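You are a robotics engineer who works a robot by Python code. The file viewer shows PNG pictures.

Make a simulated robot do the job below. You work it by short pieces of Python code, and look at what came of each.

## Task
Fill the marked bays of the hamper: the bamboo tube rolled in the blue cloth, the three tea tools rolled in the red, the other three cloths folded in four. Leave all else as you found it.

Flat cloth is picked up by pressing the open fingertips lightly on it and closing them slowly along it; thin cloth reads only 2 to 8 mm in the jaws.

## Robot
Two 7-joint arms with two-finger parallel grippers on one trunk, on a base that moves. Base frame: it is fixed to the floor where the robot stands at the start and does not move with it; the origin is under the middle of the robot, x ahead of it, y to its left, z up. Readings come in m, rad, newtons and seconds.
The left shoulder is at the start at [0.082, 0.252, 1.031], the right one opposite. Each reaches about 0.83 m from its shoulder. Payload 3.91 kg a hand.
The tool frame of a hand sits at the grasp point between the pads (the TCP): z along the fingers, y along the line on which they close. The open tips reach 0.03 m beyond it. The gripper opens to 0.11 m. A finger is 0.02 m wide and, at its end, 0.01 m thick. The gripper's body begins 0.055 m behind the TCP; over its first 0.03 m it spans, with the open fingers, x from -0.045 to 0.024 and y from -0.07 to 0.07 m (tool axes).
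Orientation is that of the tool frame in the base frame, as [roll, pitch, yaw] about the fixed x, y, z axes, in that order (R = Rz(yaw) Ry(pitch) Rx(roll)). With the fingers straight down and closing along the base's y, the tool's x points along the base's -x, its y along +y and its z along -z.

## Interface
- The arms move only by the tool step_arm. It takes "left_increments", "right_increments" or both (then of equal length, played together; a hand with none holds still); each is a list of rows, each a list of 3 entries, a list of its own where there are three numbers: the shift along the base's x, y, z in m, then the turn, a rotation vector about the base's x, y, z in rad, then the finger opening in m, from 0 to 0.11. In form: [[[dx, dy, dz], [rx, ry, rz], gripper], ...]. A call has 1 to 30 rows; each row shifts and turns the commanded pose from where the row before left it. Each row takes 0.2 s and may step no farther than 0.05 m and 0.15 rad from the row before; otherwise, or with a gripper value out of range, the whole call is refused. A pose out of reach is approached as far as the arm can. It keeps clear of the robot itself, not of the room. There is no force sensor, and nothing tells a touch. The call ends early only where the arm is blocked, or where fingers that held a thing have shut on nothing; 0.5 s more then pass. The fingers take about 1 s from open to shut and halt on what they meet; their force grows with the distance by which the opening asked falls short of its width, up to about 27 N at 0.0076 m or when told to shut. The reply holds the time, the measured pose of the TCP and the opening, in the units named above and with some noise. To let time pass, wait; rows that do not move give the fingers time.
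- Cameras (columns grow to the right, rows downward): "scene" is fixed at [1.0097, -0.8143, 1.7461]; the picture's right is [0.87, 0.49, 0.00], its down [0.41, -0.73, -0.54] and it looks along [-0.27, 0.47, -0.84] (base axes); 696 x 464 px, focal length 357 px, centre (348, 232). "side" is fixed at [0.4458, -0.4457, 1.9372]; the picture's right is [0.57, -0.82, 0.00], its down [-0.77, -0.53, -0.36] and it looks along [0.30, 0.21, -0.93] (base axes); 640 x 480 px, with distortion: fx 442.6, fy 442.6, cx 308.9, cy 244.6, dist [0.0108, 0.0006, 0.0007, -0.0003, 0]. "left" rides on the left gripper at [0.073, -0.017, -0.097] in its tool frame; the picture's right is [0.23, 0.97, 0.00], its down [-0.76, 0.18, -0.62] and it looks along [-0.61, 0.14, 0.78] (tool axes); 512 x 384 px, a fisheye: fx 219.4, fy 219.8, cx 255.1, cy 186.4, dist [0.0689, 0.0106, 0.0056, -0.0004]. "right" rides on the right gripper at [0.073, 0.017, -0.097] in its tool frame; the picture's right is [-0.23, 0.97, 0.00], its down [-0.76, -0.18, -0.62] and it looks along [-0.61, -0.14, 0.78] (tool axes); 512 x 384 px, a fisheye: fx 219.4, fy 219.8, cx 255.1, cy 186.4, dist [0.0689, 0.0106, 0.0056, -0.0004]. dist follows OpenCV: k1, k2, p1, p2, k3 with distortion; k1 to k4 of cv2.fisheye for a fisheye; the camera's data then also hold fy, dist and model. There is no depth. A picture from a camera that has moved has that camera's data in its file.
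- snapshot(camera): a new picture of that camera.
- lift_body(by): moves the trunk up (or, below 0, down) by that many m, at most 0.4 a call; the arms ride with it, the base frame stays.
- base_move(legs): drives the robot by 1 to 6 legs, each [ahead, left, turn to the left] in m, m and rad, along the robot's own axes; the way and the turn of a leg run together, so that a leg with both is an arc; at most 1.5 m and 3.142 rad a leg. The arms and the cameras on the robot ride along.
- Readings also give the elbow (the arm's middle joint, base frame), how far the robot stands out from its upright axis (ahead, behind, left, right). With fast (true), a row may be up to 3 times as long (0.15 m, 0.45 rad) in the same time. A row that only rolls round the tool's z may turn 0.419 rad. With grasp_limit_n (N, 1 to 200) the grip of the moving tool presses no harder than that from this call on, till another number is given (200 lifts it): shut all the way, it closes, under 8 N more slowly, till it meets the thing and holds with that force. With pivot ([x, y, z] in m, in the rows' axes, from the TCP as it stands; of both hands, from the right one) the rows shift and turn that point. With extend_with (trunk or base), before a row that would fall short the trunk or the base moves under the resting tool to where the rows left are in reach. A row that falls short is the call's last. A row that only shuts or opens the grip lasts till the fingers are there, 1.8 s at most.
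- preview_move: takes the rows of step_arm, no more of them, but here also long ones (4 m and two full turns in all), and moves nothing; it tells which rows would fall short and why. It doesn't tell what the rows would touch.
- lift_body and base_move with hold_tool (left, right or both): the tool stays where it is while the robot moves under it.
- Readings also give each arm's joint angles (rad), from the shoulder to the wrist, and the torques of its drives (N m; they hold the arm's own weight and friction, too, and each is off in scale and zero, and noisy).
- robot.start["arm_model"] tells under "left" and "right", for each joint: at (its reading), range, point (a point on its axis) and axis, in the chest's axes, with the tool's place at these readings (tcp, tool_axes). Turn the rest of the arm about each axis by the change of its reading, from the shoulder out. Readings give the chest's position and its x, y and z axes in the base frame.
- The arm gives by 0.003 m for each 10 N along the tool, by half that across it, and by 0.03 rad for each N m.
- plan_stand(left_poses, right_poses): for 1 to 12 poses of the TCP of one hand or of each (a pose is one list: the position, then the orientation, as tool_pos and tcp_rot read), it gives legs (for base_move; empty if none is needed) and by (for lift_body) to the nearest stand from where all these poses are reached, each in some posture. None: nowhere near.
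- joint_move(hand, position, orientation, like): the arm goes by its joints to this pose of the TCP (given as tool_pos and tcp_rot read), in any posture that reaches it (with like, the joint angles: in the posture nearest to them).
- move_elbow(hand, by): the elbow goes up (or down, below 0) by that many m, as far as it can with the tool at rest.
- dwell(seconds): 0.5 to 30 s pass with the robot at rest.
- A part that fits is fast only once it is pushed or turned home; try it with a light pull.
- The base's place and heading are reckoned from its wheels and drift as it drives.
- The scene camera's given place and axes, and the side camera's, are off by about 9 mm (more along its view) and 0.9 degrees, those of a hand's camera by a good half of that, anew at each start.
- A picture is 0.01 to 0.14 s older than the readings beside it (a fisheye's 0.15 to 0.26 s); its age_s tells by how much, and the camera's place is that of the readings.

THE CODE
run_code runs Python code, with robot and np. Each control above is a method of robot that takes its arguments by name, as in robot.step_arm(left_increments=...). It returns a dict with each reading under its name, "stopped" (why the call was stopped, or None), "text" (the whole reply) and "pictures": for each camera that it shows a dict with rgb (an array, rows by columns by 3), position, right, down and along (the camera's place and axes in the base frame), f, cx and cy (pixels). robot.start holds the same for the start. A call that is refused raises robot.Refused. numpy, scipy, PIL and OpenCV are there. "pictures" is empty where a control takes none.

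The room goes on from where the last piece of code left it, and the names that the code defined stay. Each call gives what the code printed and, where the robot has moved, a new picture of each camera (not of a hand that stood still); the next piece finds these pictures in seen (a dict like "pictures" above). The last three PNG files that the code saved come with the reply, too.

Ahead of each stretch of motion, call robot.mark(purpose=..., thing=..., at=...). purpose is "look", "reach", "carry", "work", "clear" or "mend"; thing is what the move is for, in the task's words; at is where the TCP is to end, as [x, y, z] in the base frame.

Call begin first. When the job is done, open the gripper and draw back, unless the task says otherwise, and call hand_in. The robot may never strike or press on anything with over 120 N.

Request:
begin()

```text
The code runs in /workdir/runs/start0.
clock: 0.0
left_tool_pos: [0.5588, 0.1917, 1.0297]
left_tcp_rot: [3.14, -0.004, -3.138]
left_opening: 0.11
left_joint angles: [2.641, 0.572, -1.724, 1.459, 1.957, -1.726, 0.89]
left_joint torques: [18.49, -0.71, 8.22, -2.65, -0.03, 0.0, -0.11]
left_elbow: [0.347, 0.408, 1.162]
right_tool_pos: [0.3804, -0.2063, 1.0481]
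right_tcp_rot: [-3.14, 0.003, 3.138]
right_opening: 0.11
right_joint angles: [2.728, 0.873, -1.517, 2.121, -1.002, 1.78, -1.819]
right_joint torques: [11.59, -3.26, 6.37, -3.19, 0.06, -0.02, 0.0]
right_elbow: [0.282, -0.488, 1.1581]
trunk travel left (down, up): [-0.291, 0.223]
robot x, y, heading: [-0.0024, -0.0011, -0.003]
stands out: [0.61, 0.32, 0.48, 0.55]
chest position: [0.0655, -0.0, 1.042]
chest axes: [[0.8284, 0.0, -0.5601], [0.0, 1.0, 0.0], [0.5601, 0.0, 0.8284]]
at 0 s; pictures: scene, right, left, side
```

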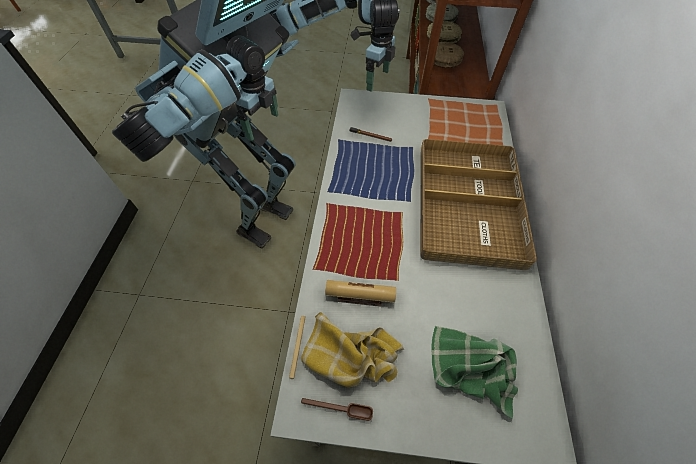

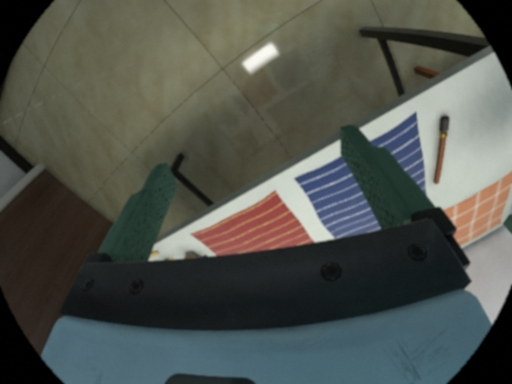

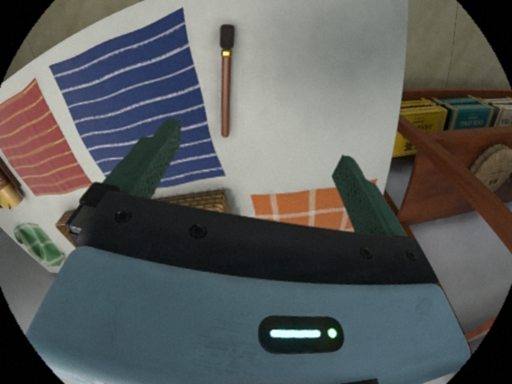

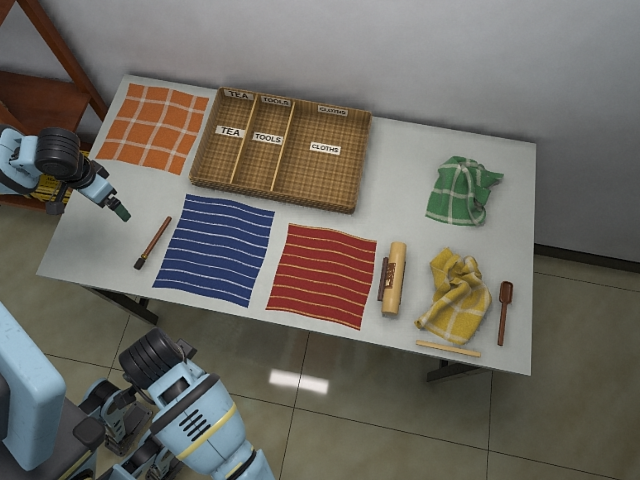

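```python
import numpy as np, cv2
from PIL import Image
S=robot.start
print(S.keys())
for k,v in S['pictures'].items():
    print(k,{a:(b if a!='rgb' else b.shape) for a,b in v.items()})
print(S['arm_model'])
print(S['text'])
def up(img,box,s,name):
    x0,y0,x1,y1=box
    Image.fromarray(img[y0:y1,x0:x1]).resize((int((x1-x0)*s),int((y1-y0)*s)),Image.LANCZOS).save(name)
up(S['pictures']['side']['rgb'],(20,60,560,390),2.6,'a.png')
up(S['pictures']['scene']['rgb'],(260,70,590,464),3,'b.png')
```

```text
dict_keys(['stopped', 'text', 'clock', 'left_tool_pos', 'left_tcp_rot', 'left_opening', 'left_joint angles', 'left_joint torques', 'left_elbow', 'right_tool_pos', 'right_tcp_rot', 'right_opening', 'right_joint angles', 'right_joint torques', 'right_elbow', 'trunk travel left (down, up)', 'robot x, y, heading', 'stands out', 'chest position', 'chest axes', 'pictures', 'arm_model'])
scene {'position': array([ 1.0097, -0.8143,  1.7461]), 'right': array([0.8711, 0.4912, 0.    ]), 'down': array([ 0.4121, -0.7309, -0.5441]), 'along': array([-0.2672,  0.4739, -0.839 ]), 'f': 357.4, 'cx': 348.0, 'cy': 232.0, 'age_s': 0.029, 'rgb': (464, 696, 3)}
right {'position': array([ 0.3061, -0.1888,  1.1451]), 'right': array([ 2.307e-01,  9.731e-01, -8.000e-04]), 'down': array([ 0.759 , -0.1794,  0.6259]), 'along': array([ 0.6089, -0.1451, -0.7799]), 'f': 219.4, 'cx': 255.1, 'cy': 186.4, 'fy': 219.8, 'dist': array([ 0.0689,  0.0106,  0.0056, -0.0004]), 'model': 'fisheye', 'age_s': 0.191, 'rgb': (384, 512, 3)}
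left {'position': array([0.4868, 0.1739, 1.1275]), 'right': array([-0.2317,  0.9728,  0.0012]), 'down': array([0.7632, 0.181 , 0.6203]), 'along': array([ 0.6032,  0.1446, -0.7843]), 'f': 219.4, 'cx': 255.1, 'cy': 186.4, 'fy': 219.8, 'dist': array([ 0.0689,  0.0106,  0.0056, -0.0004]), 'model': 'fisheye', 'age_s': 0.196, 'rgb': (384, 512, 3)}
side {'position': array([ 0.4458, -0.4457,  1.9372]), 'right': array([ 0.5698, -0.8218,  0.    ]), 'down': array([-0.7664, -0.5314, -0.3609]), 'along': array([ 0.2966,  0.2056, -0.9326]), 'f': 442.6, 'cx': 308.9, 'cy': 244.6, 'fy': 442.6, 'dist': array([ 0.0108,  0.0006,  0.0007, -0.0003,  0.    ]), 'model': 'radial', 'age_s': 0.027, 'rgb': (480, 640, 3)}
{'left': {'at': [2.64086, 0.57299, -1.72369, 1.45979, 1.95686, -1.72648, 0.89012], 'range': [[-1.15192, 2.96706], [-0.40143, 2.56563], [-2.56563, 2.56563], [0.03491, 2.51327], [-2.86234, 2.86234], [-2.00713, 2.00713], [-3.00197, 3.00197]], 'point': [[0.02, 0.182, 0.0], [0.02, 0.252, 0.0], [0.0603, 0.3061, 0.0736], [0.166, 0.4075, 0.2572], [0.2192, 0.3512, 0.3247], [0.3097, 0.1914, 0.4242], [0.3404, 0.1914, 0.3785]], 'axis': [[0.0, -1.0, 0.0], [-0.8773, 0.0, 0.48], [-0.4033, -0.5422, -0.7371], [0.8274, 0.1279, -0.5468], [-0.4331, 0.7653, -0.4763], [-0.6428, -0.6326, -0.432], [-0.5571, -0.001, 0.8305]], 'slides': [False, False, False, False, False, False, False], 'tcp': [0.4156, 0.1916, 0.2664], 'tool_axes': [[-0.8305, -0.0043, -0.5571], [-0.0042, 1.0, -0.0016], [0.5571, 0.001, -0.8305]]}, 'right': {'at': [2.7283, 0.87266, -1.51687, 2.12005, -1.00217, 1.78024, -1.81898], 'range': [[-1.15192, 2.96706], [-0.40143, 2.56563], [-2.56563, 2.56563], [0.03491, 2.51327], [-2.86234, 2.86234], [-2.00713, 2.00713], [-3.00197, 3.00197]], 'point': [[0.02, -0.182, 0.0], [0.02, -0.252, 0.0], [0.0458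, -0.3285, 0.0588], [0.1137, -0.4877, 0.2176], [0.1327, -0.4041, 0.2743], [0.1504, -0.2062, 0.3387], [0.1814, -0.2062, 0.2933]], 'axis': [[0.0, -1.0, 0.0], [0.9158, 0.0, -0.4016], [0.2582, -0.766, 0.5887], [-0.9311, -0.0347, 0.3632], [0.0851, 0.9474, 0.3085], [-0.8003, 0.2494, -0.5453], [0.5629, -0.0009, -0.8265]], 'slides': [False, False, False, False, False, False, False], 'tcp': [0.2574, -0.2063, 0.1817], 'tool_axes': [[-0.8265, 0.0039, -0.5629], [0.0037, 1.0, 0.0014], [0.5629, -0.0009, -0.8265]]}}
clock: 0.0
left_tool_pos: [0.5588, 0.1917, 1.0297]
left_tcp_rot: [3.14, -0.004, -3.138]
left_opening: 0.11
left_joint angles: [2.641, 0.572, -1.724, 1.459, 1.957, -1.726, 0.89]
left_joint torques: [18.49, -0.71, 8.22, -2.65, -0.03, 0.0, -0.11]
left_elbow: [0.347, 0.408, 1.162]
right_tool_pos: [0.3804, -0.2063, 1.0481]
right_tcp_rot: [-3.14, 0.003, 3.138]
right_opening: 0.11
right_joint angles: [2.728, 0.873, -1.517, 2.121, -1.002, 1.78, -1.819]
right_joint torques: [11.59, -3.26, 6.37, -3.19, 0.06, -0.02, 0.0]
right_elbow: [0.282, -0.488, 1.1581]
trunk travel left (down, up): [-0.291, 0.223]
robot x, y, heading: [-0.0024, -0.0011, -0.003]
stands out: [0.61, 0.32, 0.48, 0.55]
chest position: [0.0655, -0.0, 1.042]
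chest axes: [[0.8284, 0.0, -0.5601], [0.0, 1.0, 0.0], [0.5601, 0.0, 0.8284]]
at 0 s; pictures: a.png, b.png
```

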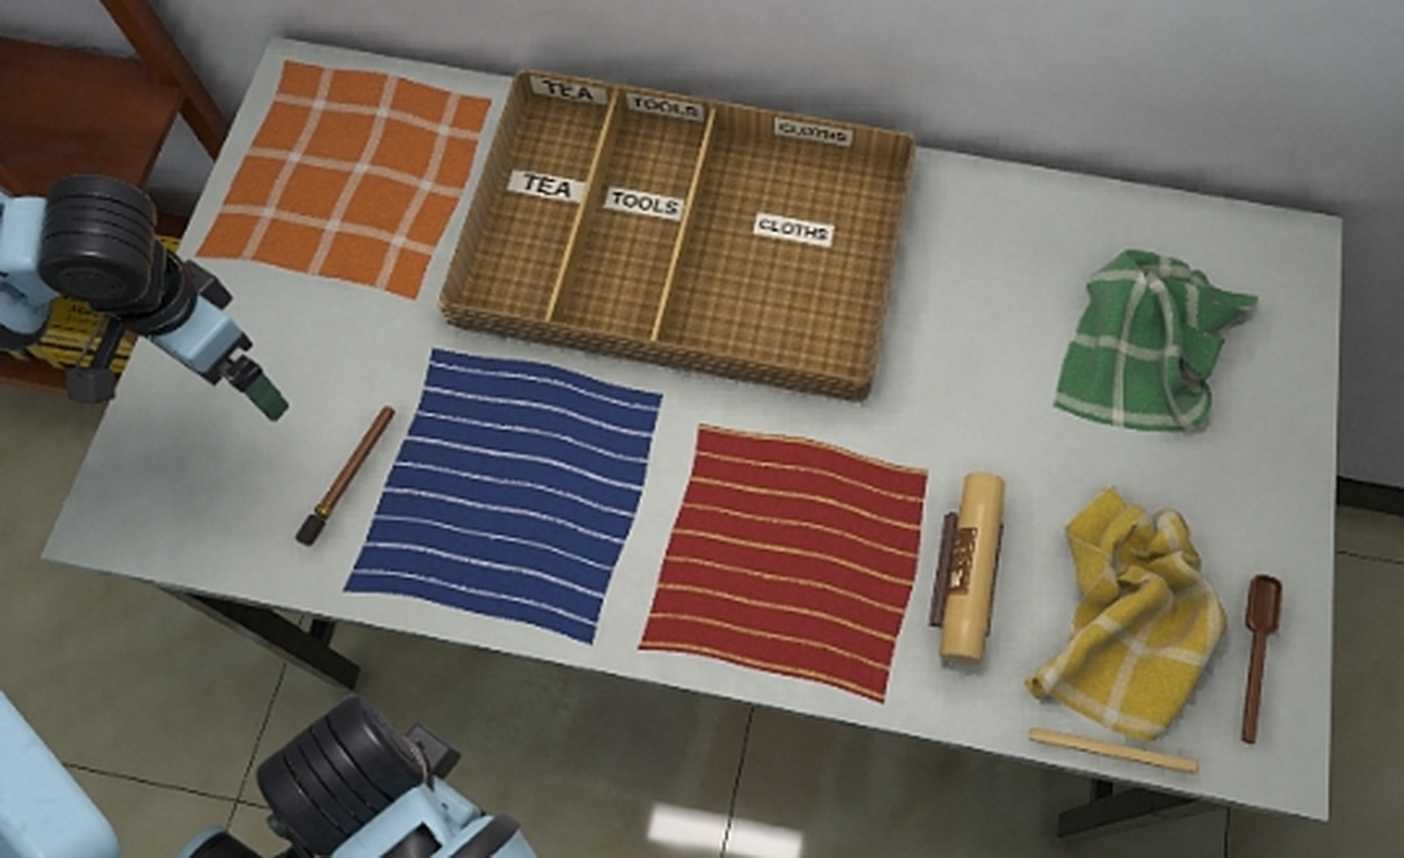

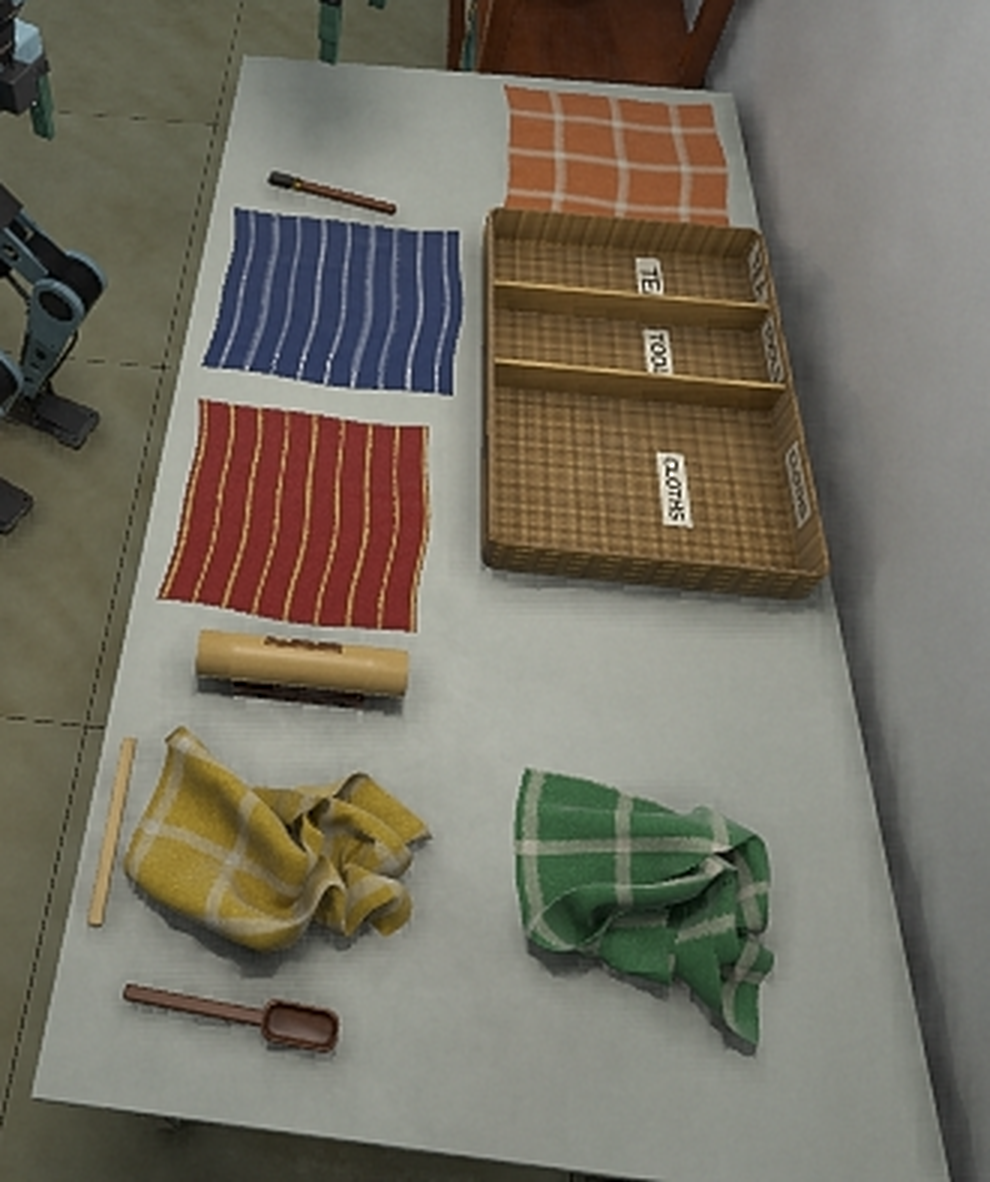

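```python
def camR(c):
    R=np.array([c['right'],c['down'],c['along']],float)
    u,s,vt=np.linalg.svd(R); return u@vt   # world->cam
def Kof(c): return np.array([[c['f'],0,c['cx']],[0,c.get('fy',c['f']),c['cy']],[0,0,1.]])
def rays(c,px):
    px=np.atleast_2d(np.array(px,float)).reshape(-1,1,2)
    K=Kof(c)
    if c.get('model')=='fisheye':
        # own inversion (works beyond 90 deg)
        m=(px[:,0,:]-[c['cx'],c['cy']])/[c['f'],c['fy']]
        td=np.linalg.norm(m,axis=1); th=td.copy(); k=c['dist']
        for _ in range(20):
            f=th*(1+k[0]*th**2+k[1]*th**4+k[2]*th**6+k[3]*th**8)-td
            df=1+3*k[0]*th**2+5*k[1]*th**4+7*k[2]*th**6+9*k[3]*th**8
            th=th-f/df
        d=np.c_[m/np.maximum(td,1e-9)[:,None]*np.sin(th)[:,None],np.cos(th)]
    else:
        n=cv2.undistortPoints(px,K,np.array(c.get('dist',np.zeros(5)),float))[:,0,:]
        d=np.c_[n,np.ones(len(n))]
    d=d@camR(c); return d/np.linalg.norm(d,axis=1)[:,None]
def proj(c,P):
    P=np.atleast_2d(np.array(P,float)); q=(P-c['position'])@camR(c).T
    if c.get('model')=='fisheye':
        r=np.linalg.norm(q[:,:2],axis=1); th=np.arctan2(r,q[:,2]); k=c['dist']
        td=th*(1+k[0]*th**2+k[1]*th**4+k[2]*th**6+k[3]*th**8)
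        m=q[:,:2]/np.maximum(r,1e-9)[:,None]*td[:,None]
        return m*[c['f'],c['fy']]+[c['cx'],c['cy']]
    x=q[:,0]/q[:,2]; y=q[:,1]/q[:,2]
    k1,k2,p1,p2,k3=c.get('dist',np.zeros(5)); r2=x*x+y*y
    g=1+k1*r2+k2*r2**2+k3*r2**3
    xd=x*g+2*p1*x*y+p2*(r2+2*x*x); yd=y*g+p1*(r2+2*y*y)+2*p2*x*y
    return np.c_[xd*c['f']+c['cx'],yd*c.get('fy',c['f'])+c['cy']]
def onz(c,px,z):
    d=rays(c,px); t=(z-c['position'][2])/d[:,2]; return c['position']+d*t[:,None]
def tri(obs):
    A=np.zeros((3,3)); b=np.zeros(3); L=[]
    for c,p in obs:
        d=rays(c,p)[0]; M=np.eye(3)-np.outer(d,d); A+=M; b+=M@c['position']; L.append((M,c['position']))
    X=np.linalg.solve(A,b); return X,[float(np.linalg.norm(M@(X-o))) for M,o in L]
P0=S['pictures']
sd=lambda x,y:(20+(x+.5)/2.6-.5,60+(y+.5)/2.6-.5)
sc=lambda x,y:(260+(x+.5)/3-.5,70+(y+.5)/3-.5)
pairs={'tabNL':((43,556),(244,57)),'tabFL':((274,37),(734,94)),'tabNR':((1328,821),(33,1099)),
'blueNL':((345,591),(235,209)),'blueFL':((432,349),(460,232)),'blueFR':((662,394),(452,395)),'blueNR':((593,644),(203,366)),
'redNL':((639,649),(200,400)),'redFL':((700,425),(429,427)),'redFR':((928,470),(417,632)),'redNR':((884,702),(159,599)),
'orNL':((196,256),(506,86)),'orFL':((285,61),(712,105)),'grNL':((1054,406),(526,768)),
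'hamNR':((868,392),(486,563)),'hamFR':((914,135),(827,577)),'hamNL':((441,312),(488,212)),'hamFL':((518,71),(762,229)),
'div1N':((550,319),(496,284)),'div1F':((615,88),(769,306)),'div2N':((655,339),(495,361)),'div2F':((712,109),(785,387)),
'stickL':((1031,736),(129,739)),'stickR':((1196,767),(96,925)),'scoopN':((1249,742),(124,992)),'brushF':((391,409),(396,210)),'brushN':((303,542),(270,176))}
for k,(a,b) in pairs.items():
    X,e=tri([(P0['side'],sd(*a)),(P0['scene'],sc(*b))]); print(k,X.round(3),np.round(e,4))
up(P0['left']['rgb'],(0,0,512,384),2.5,'a.png')
up(P0['right']['rgb'],(0,0,512,384),2.5,'b.png')
```

```text
tabNL [0.32  0.358 0.791] [0.0058 0.0058]
tabFL [0.957 0.637 0.783] [0.007 0.007]
tabNR [ 0.832 -0.848  0.798] [0.0078 0.0078]
blueNL [0.469 0.075 0.796] [0.0048 0.0048]
blueFL [0.733 0.186 0.789] [0.0056 0.0056]
blueFR [ 0.832 -0.06   0.795] [0.0066 0.0066]
blueNR [ 0.569 -0.168  0.801] [0.0047 0.0047]
redNL [ 0.591 -0.209  0.799] [0.0055 0.0055]
redFL [ 0.827 -0.114  0.793] [0.005 0.005]
redFR [ 0.921 -0.346  0.797] [0.006 0.006]
redNR [ 0.686 -0.44   0.801] [0.0064 0.0064]
orNL [0.671 0.489 0.786] [0.0058 0.0058]
orFL [0.937 0.601 0.782] [0.0075 0.0075]
grNL [ 1.064 -0.419  0.795] [0.006 0.006]
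hamNR [ 0.952 -0.249  0.813] [0.009 0.009]
hamFR [ 1.245 -0.12   0.841] [0.0084 0.0084]
hamNL [0.762 0.183 0.837] [0.0038 0.0038]
hamFL [1.06  0.316 0.839] [0.0049 0.0049]
div1N [0.819 0.076 0.841] [0.0066 0.0066]
div1F [1.103 0.204 0.837] [0.009 0.009]
div2N [ 0.863 -0.032  0.843] [0.0068 0.0068]
div2F [1.149 0.098 0.832] [0.0066 0.0066]
stickL [ 0.739 -0.575  0.803] [0.0061 0.0061]
stickR [ 0.804 -0.721  0.803] [0.0073 0.0073]
scoopN [ 0.853 -0.752  0.807] [0.0078 0.0078]
brushF [0.65  0.17  0.801] [0.0048 0.0048]
brushN [0.483 0.141 0.806] [0.005 0.005]
at 0 s; pictures: a.png, b.png
```

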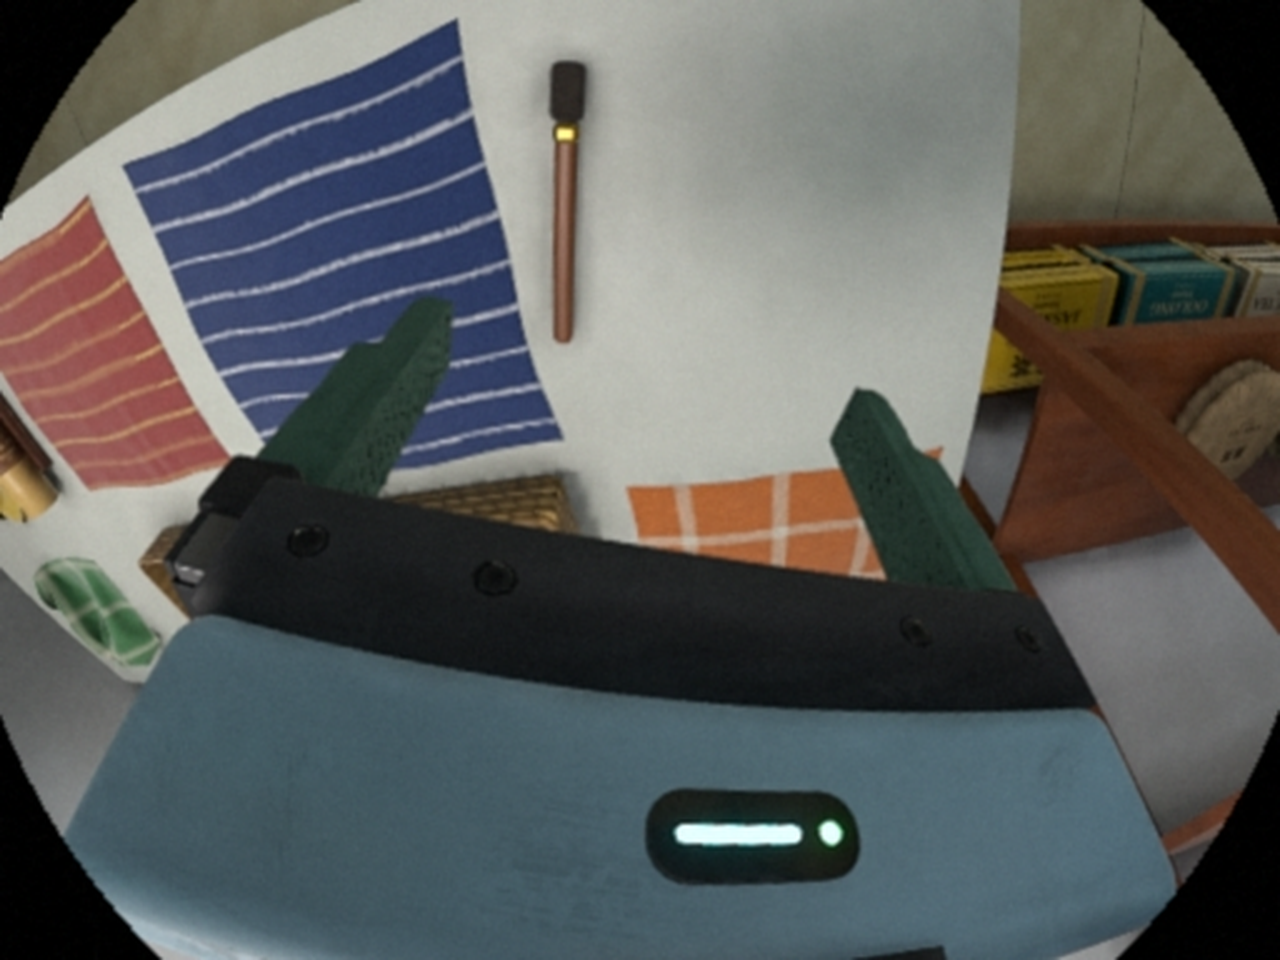

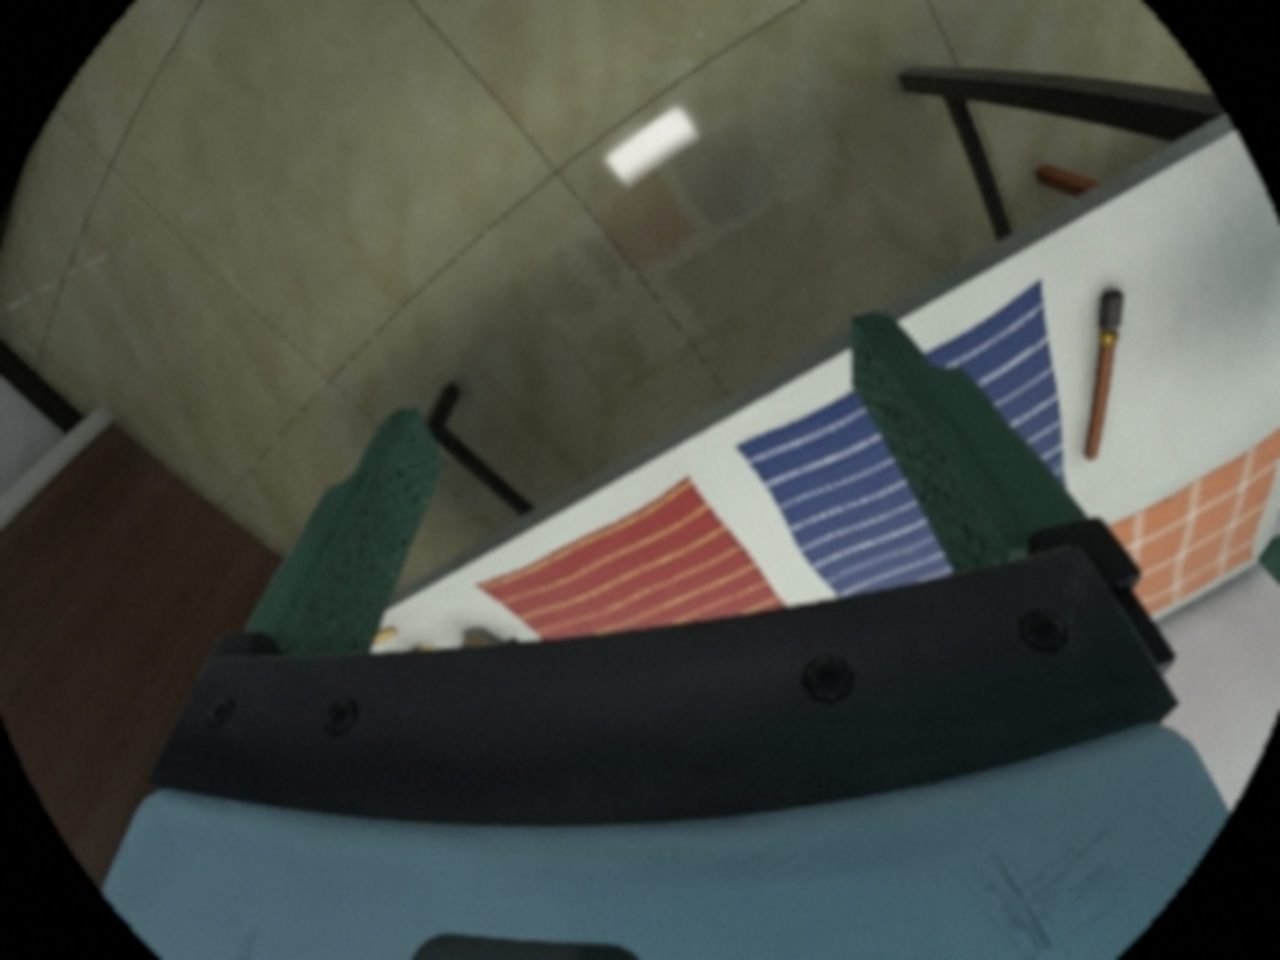

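```python
from scipy.optimize import least_squares
from scipy.spatial.transform import Rotation as Rot
def avg(cam,n=6):
    L=[robot.snapshot(camera=cam)['pictures'][cam] for _ in range(n)]
    c=dict(L[0]); c['rgb']=np.mean([l['rgb'] for l in L],axis=0).round().astype(np.uint8); return c
A0={k:avg(k) for k in ['side','scene','left','right']}
hc=lambda x,y:((x+.5)/2.5-.5,(y+.5)/2.5-.5)
obs=[]
flat=['tabNL','tabFL','tabNR','blueNL','blueFL','blueFR','blueNR','redNL','redFL','redFR','redNR','orNL','orFL','orNR']
for k,(a,b) in pairs.items():
    if k in flat or k.startswith('brush') or k.startswith('stick') or k.startswith('div1') or k=='grNL':
        obs+= [('side',k,sd(*a)),('scene',k,sc(*b))]
obs+=[('side','orNR',sd(416,298))]
for k,p in {'blueNL':(459,19),'blueFL':(564,440),'blueNR':(123,165),'redNL':(90,196),'redFR':(90,490),'orNL':(942,448),'orNR':(627,487),'brushF':(563,341),'brushN':(568,62)}.items(): obs.append(('left',k,hc(*p)))
for k,p in {'blueNL':(1042,281),'blueNR':(737,445),'redNL':(690,477),'redNR':(477,584),'brushF':(1091,459),'brushN':(1114,291)}.items(): obs.append(('right',k,hc(*p)))
names=sorted(set(o[1] for o in obs)); cams=['side','scene','left','right']
def pert(c,v):
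    c=dict(c); R=camR(c)@Rot.from_rotvec(v[3:]).as_matrix().T
    c['right'],c['down'],c['along']=R; c['position']=c['position']+v[:3]; return c
X0=np.array([tri([(P0[c],p) for c,k,p in obs if k==n])[0] for n in names])
def res(v):
    C={c:pert(P0[c],v[6*i:6*i+6]) for i,c in enumerate(cams)}; zt=v[24]; X=v[25:].reshape(-1,3); r=[]
    for c,k,p in obs: r+=list((proj(C[c],X[names.index(k)])[0]-p)/0.6)
    for i,c in enumerate(cams):
        s=1 if i<2 else .6
        r+=list(v[6*i:6*i+3]/(0.006*s+(0.002 if i>1 else 0)))+list(v[6*i+3:6*i+6]/(0.010*s+(0.002 if i>1 else 0)))
    for k in flat: r.append((X[names.index(k)][2]-zt-(0 if k.startswith('tab') else 0.002))/0.001)
    return np.array(r)
o=least_squares(res,np.r_[np.zeros(24),0.79,X0.ravel()],loss='soft_l1')
print(o.x[:24].reshape(4,6).round(4),o.x[24],np.sqrt(np.mean(o.fun**2)))
cov=np.linalg.inv(o.jac.T@o.jac); print('sd z',np.sqrt(cov[24,24]))
XP=dict(zip(names,o.x[25:].reshape(-1,3)))
for k in names: print(k,XP[k].round(4))
CORR={c:o.x[6*i:6*i+6] for i,c in enumerate(cams)}
d=XP['tabNL']-XP['tabNR']; print('yaw',np.arctan2(-d[0],d[1]), np.linalg.norm(d))
d=XP['tabFL']-XP['tabNL']; print('yaw',np.arctan2(d[1],d[0]), np.linalg.norm(d))
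```

```text
[[ 0.0001 -0.      0.0014 -0.0065  0.0033 -0.002 ]
 [-0.0013 -0.0019 -0.003   0.0072 -0.0047  0.004 ]
 [-0.0003  0.0008  0.0072 -0.0041 -0.0044 -0.0036]
 [ 0.0012  0.0008 -0.004  -0.0049  0.0008  0.0069]] 0.7990988060875622 0.40042409758981135
sd z 0.006623805399565435
blueFL [0.7324 0.1739 0.8014]
blueFR [ 0.8304 -0.0662  0.8011]
blueNL [0.4691 0.0698 0.8011]
blueNR [ 0.5688 -0.1718  0.8014]
brushF [0.649  0.1606 0.8089]
brushN [0.4826 0.1345 0.8089]
div1F [1.0976 0.1926 0.8489]
div1N [0.8171 0.0679 0.8494]
grNL [ 1.0617 -0.4232  0.8019]
orFL [0.9311 0.5767 0.801 ]
orNL [0.6692 0.4715 0.801 ]
orNR [0.7685 0.2302 0.801 ]
redFL [ 0.8254 -0.1206  0.801 ]
redFR [ 0.9195 -0.3501  0.8011]
redNL [ 0.5922 -0.2127  0.8011]
redNR [ 0.6851 -0.4433  0.8011]
stickL [ 0.7389 -0.5779  0.8043]
stickR [ 0.8036 -0.7235  0.8037]
tabFL [0.9513 0.6153 0.7991]
tabNL [0.3218 0.3477 0.7991]
tabNR [ 0.8319 -0.8505  0.799 ]
yaw 0.4025224630344037 1.3022262758944185
yaw 0.4019336208173388 0.6840198737365081
at 0 s; pictures: none, as the robot has not moved
```

```python
ZT=0.799; YAW=0.402
O=np.array([0.3218,0.3477,ZT]); RT=Rot.from_euler('z',YAW).as_matrix()
def W(p): return np.array(p,float)@RT.T+O
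def T(p): return (np.array(p,float)-O)@RT
def fix(c,name):
    return pert(c,CORR[name]) if name in('side','scene') else c
from PIL import ImageDraw
def top(c,u0,u1,v0,v1,ppm=1200,h=0.002,grid=0.05,name=None,marks=()):
    # picture: up = +u (away from the robot), left = +v
    Wd=int((v1-v0)*ppm); H=int((u1-u0)*ppm)
    vv,uu=np.meshgrid(v1-(np.arange(Wd)+.5)/ppm,u1-(np.arange(H)+.5)/ppm)
    px=proj(c,W(np.c_[uu.ravel(),vv.ravel(),np.full(uu.size,h)])).astype(np.float32)
    im=cv2.remap(c['rgb'],px[:,0].reshape(H,Wd),px[:,1].reshape(H,Wd),cv2.INTER_CUBIC)
    I=Image.fromarray(im); D=ImageDraw.Draw(I,'RGBA')
    if grid:
        for u in np.arange(np.ceil(u0/grid)*grid,u1,grid):
            y=(u1-u)*ppm; D.line([(0,y),(Wd,y)],fill=(0,255,255,60)); D.text((2,y-10),'%.2f'%u,fill=(255,255,0,255))
        for v in np.arange(np.ceil(v0/grid)*grid,v1,grid):
            x=(v1-v)*ppm; D.line([(x,0),(x,H)],fill=(0,255,255,60)); D.text((x+2,2),'%.2f'%v,fill=(255,255,0,255))
    for m in marks:
        x=(v1-m[1])*ppm;y=(u1-m[0])*ppm; D.ellipse([x-3,y-3,x+3,y+3],outline=(255,0,255,255),width=2)
    if name: I.save(name)
    return I
C0={k:pert(A0[k],CORR[k]) for k in cams}
top(C0['side'],-0.05,0.73,-1.35,0.05,1100,name='a.png')
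top(C0['scene'],-0.05,0.73,-1.35,0.05,1100,name='b.png')
for k in names: print(k,T(XP[k]).round(3))
for k in ['hamNR','hamFR','hamNL','hamFL','div2N','div2F','scoopN']:
    a,b=pairs[k]; X,e=tri([(C0['side'],sd(*a)),(C0['scene'],sc(*b))]); print(k,T(X).round(3),np.round(e,4))
print('robot',T([0,0,0]))
```

```text
blueFL [ 0.31  -0.321  0.002]
blueFR [ 0.306 -0.58   0.002]
blueNL [ 0.027 -0.313  0.002]
blueNR [ 0.024 -0.575  0.002]
brushF [ 0.228 -0.3    0.01 ]
brushN [ 0.065 -0.259  0.01 ]
div1F [ 0.653 -0.446  0.05 ]
div1N [ 0.346 -0.451  0.05 ]
grNL [ 0.379 -0.999  0.003]
orFL [ 0.65  -0.028  0.002]
orNL [ 0.368 -0.022  0.002]
orNR [ 0.365 -0.283  0.002]
redFL [ 0.28  -0.628  0.002]
redFR [ 0.277 -0.876  0.002]
redNL [ 0.03  -0.621  0.002]
redNR [ 0.025 -0.87   0.002]
stickL [ 0.022 -1.015  0.005]
stickR [ 0.024 -1.174  0.005]
tabFL [ 0.684 -0.     0.   ]
tabNL [-0. -0.  0.]
tabNR [ 1.000e-03 -1.302e+00 -0.000e+00]
hamNR [ 0.343 -0.8    0.02 ] [0.0027 0.0027]
hamFR [ 0.657 -0.796  0.053] [0.0016 0.0016]
hamNL [ 0.335 -0.332  0.047] [0.0018 0.0018]
hamFL [ 0.656 -0.329  0.054] [0.0021 0.0021]
div2N [ 0.345 -0.567  0.052] [0.0011 0.0011]
div2F [ 0.654 -0.561  0.045] [0.0003 0.0003]
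scoopN [ 0.057 -1.222  0.009] [0.0005 0.0005]
robot [-0.4321872 -0.1940741 -0.799    ]
at 0 s; pictures: a.png, b.png
```

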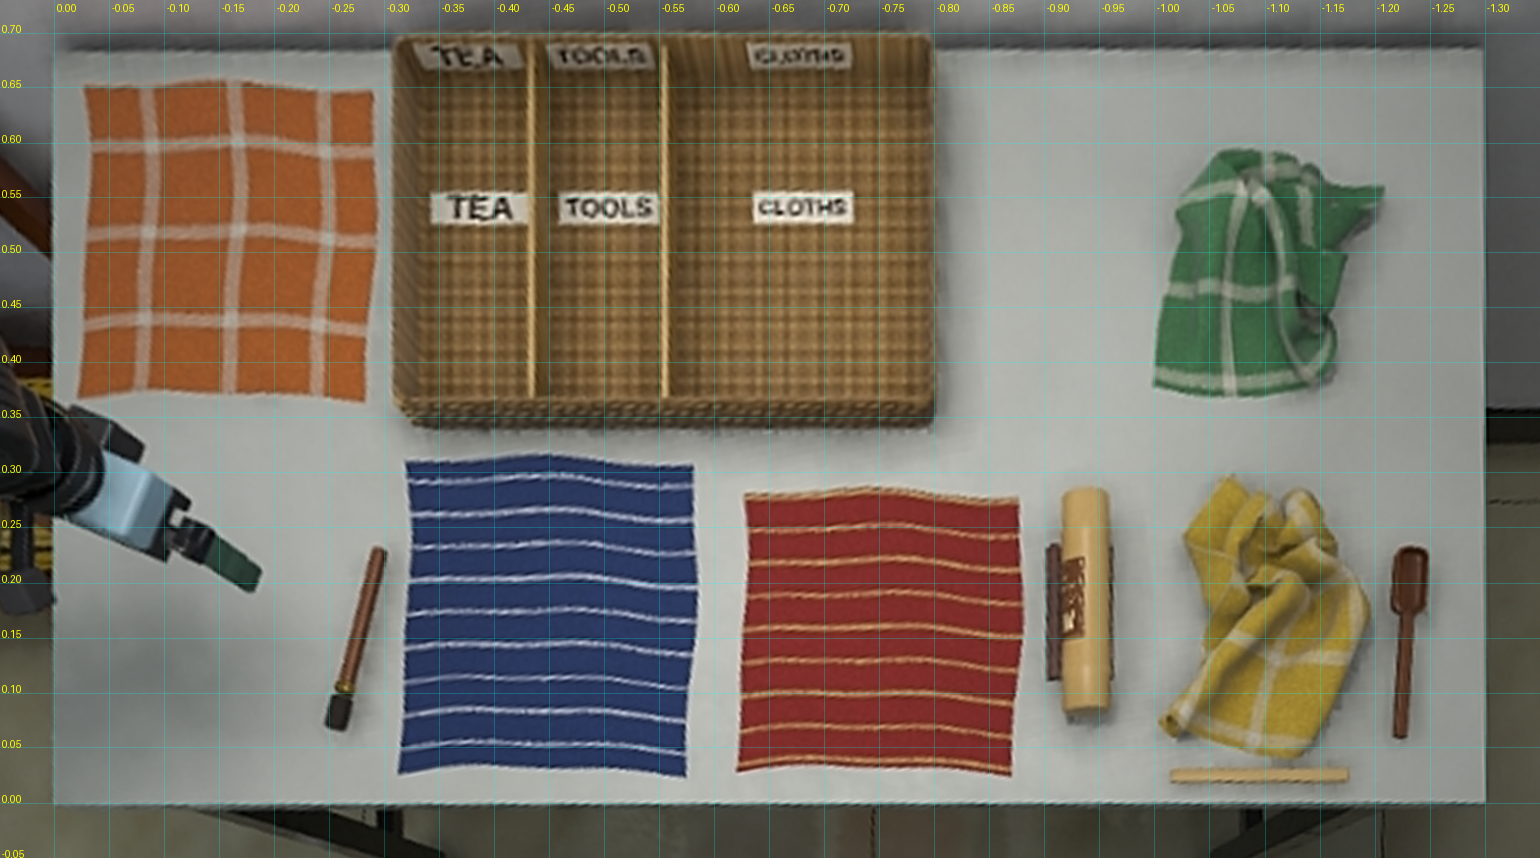

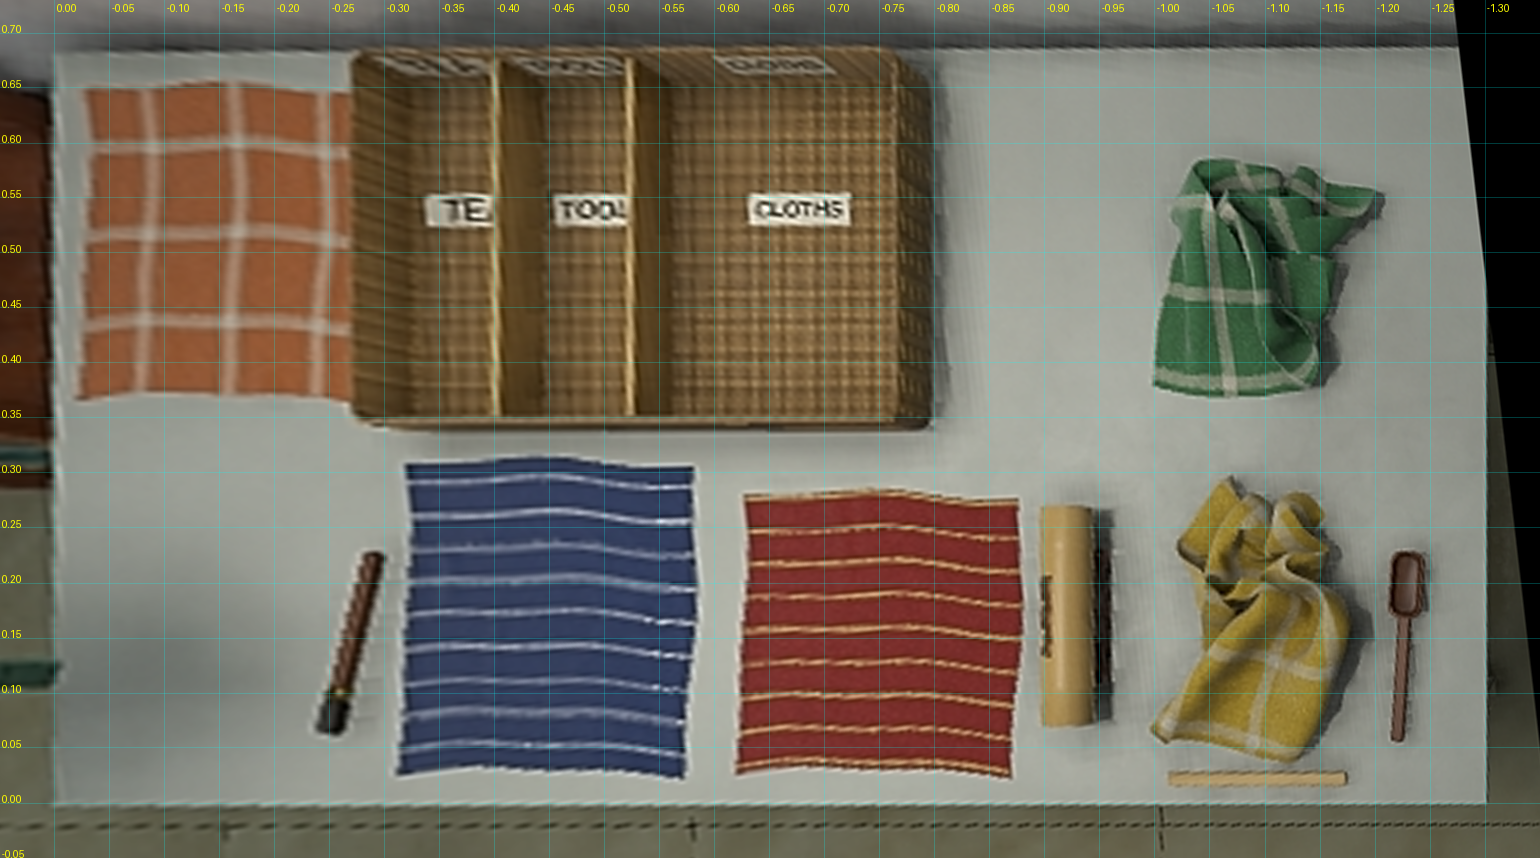

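```python
import time
print('counter floor', T(onz(C0['scene'],[(136,207),(0,452),(97,155)],0.0)).round(3))
print('feet', T(onz(C0['scene'],[(293,212),(268,243),(240,230),(265,205)],0.02)).round(3), onz(C0['scene'],[(293,212),(268,243),(240,230),(265,205)],0.02).round(3))
print('table feet', T(onz(C0['side'],[(157,322),(428,380)],0.02)).round(3))
print('table feet r', T(onz(C0['right'],[hc(905,78),hc(1000,235),hc(452,388)],0.02)).round(3))
up(A0['scene']['rgb'],(90,0,430,270),4,'a.png')
up(A0['side']['rgb'],(0,100,320,480),3,'b.png')
up(A0['side']['rgb'],(360,140,540,370),6,'c.png')
print([m for m in dir(robot) if not m.startswith('_')])
```

```text
counter floor [[-1.241 -0.18  -0.799]
 [-1.243 -1.456 -0.799]
 [-1.691  0.207 -0.799]]
feet [[-0.283 -0.116 -0.779]
 [-0.379 -0.346 -0.779]
 [-0.56  -0.28  -0.779]
 [-0.461 -0.085 -0.779]] [[ 0.107  0.13   0.02 ]
 [ 0.108 -0.12   0.02 ]
 [-0.084 -0.129  0.02 ]
 [-0.069  0.089  0.02 ]]
table feet [[ 0.034 -0.066 -0.779]
 [ 0.03  -1.244 -0.779]]
table feet r [[ 0.032 -0.055 -0.779]
 [ 0.437  0.015 -0.779]
 [ 0.038 -1.246 -0.779]]
['Refused', 'start']
at 0 s; pictures: a.png, b.png, c.png
```

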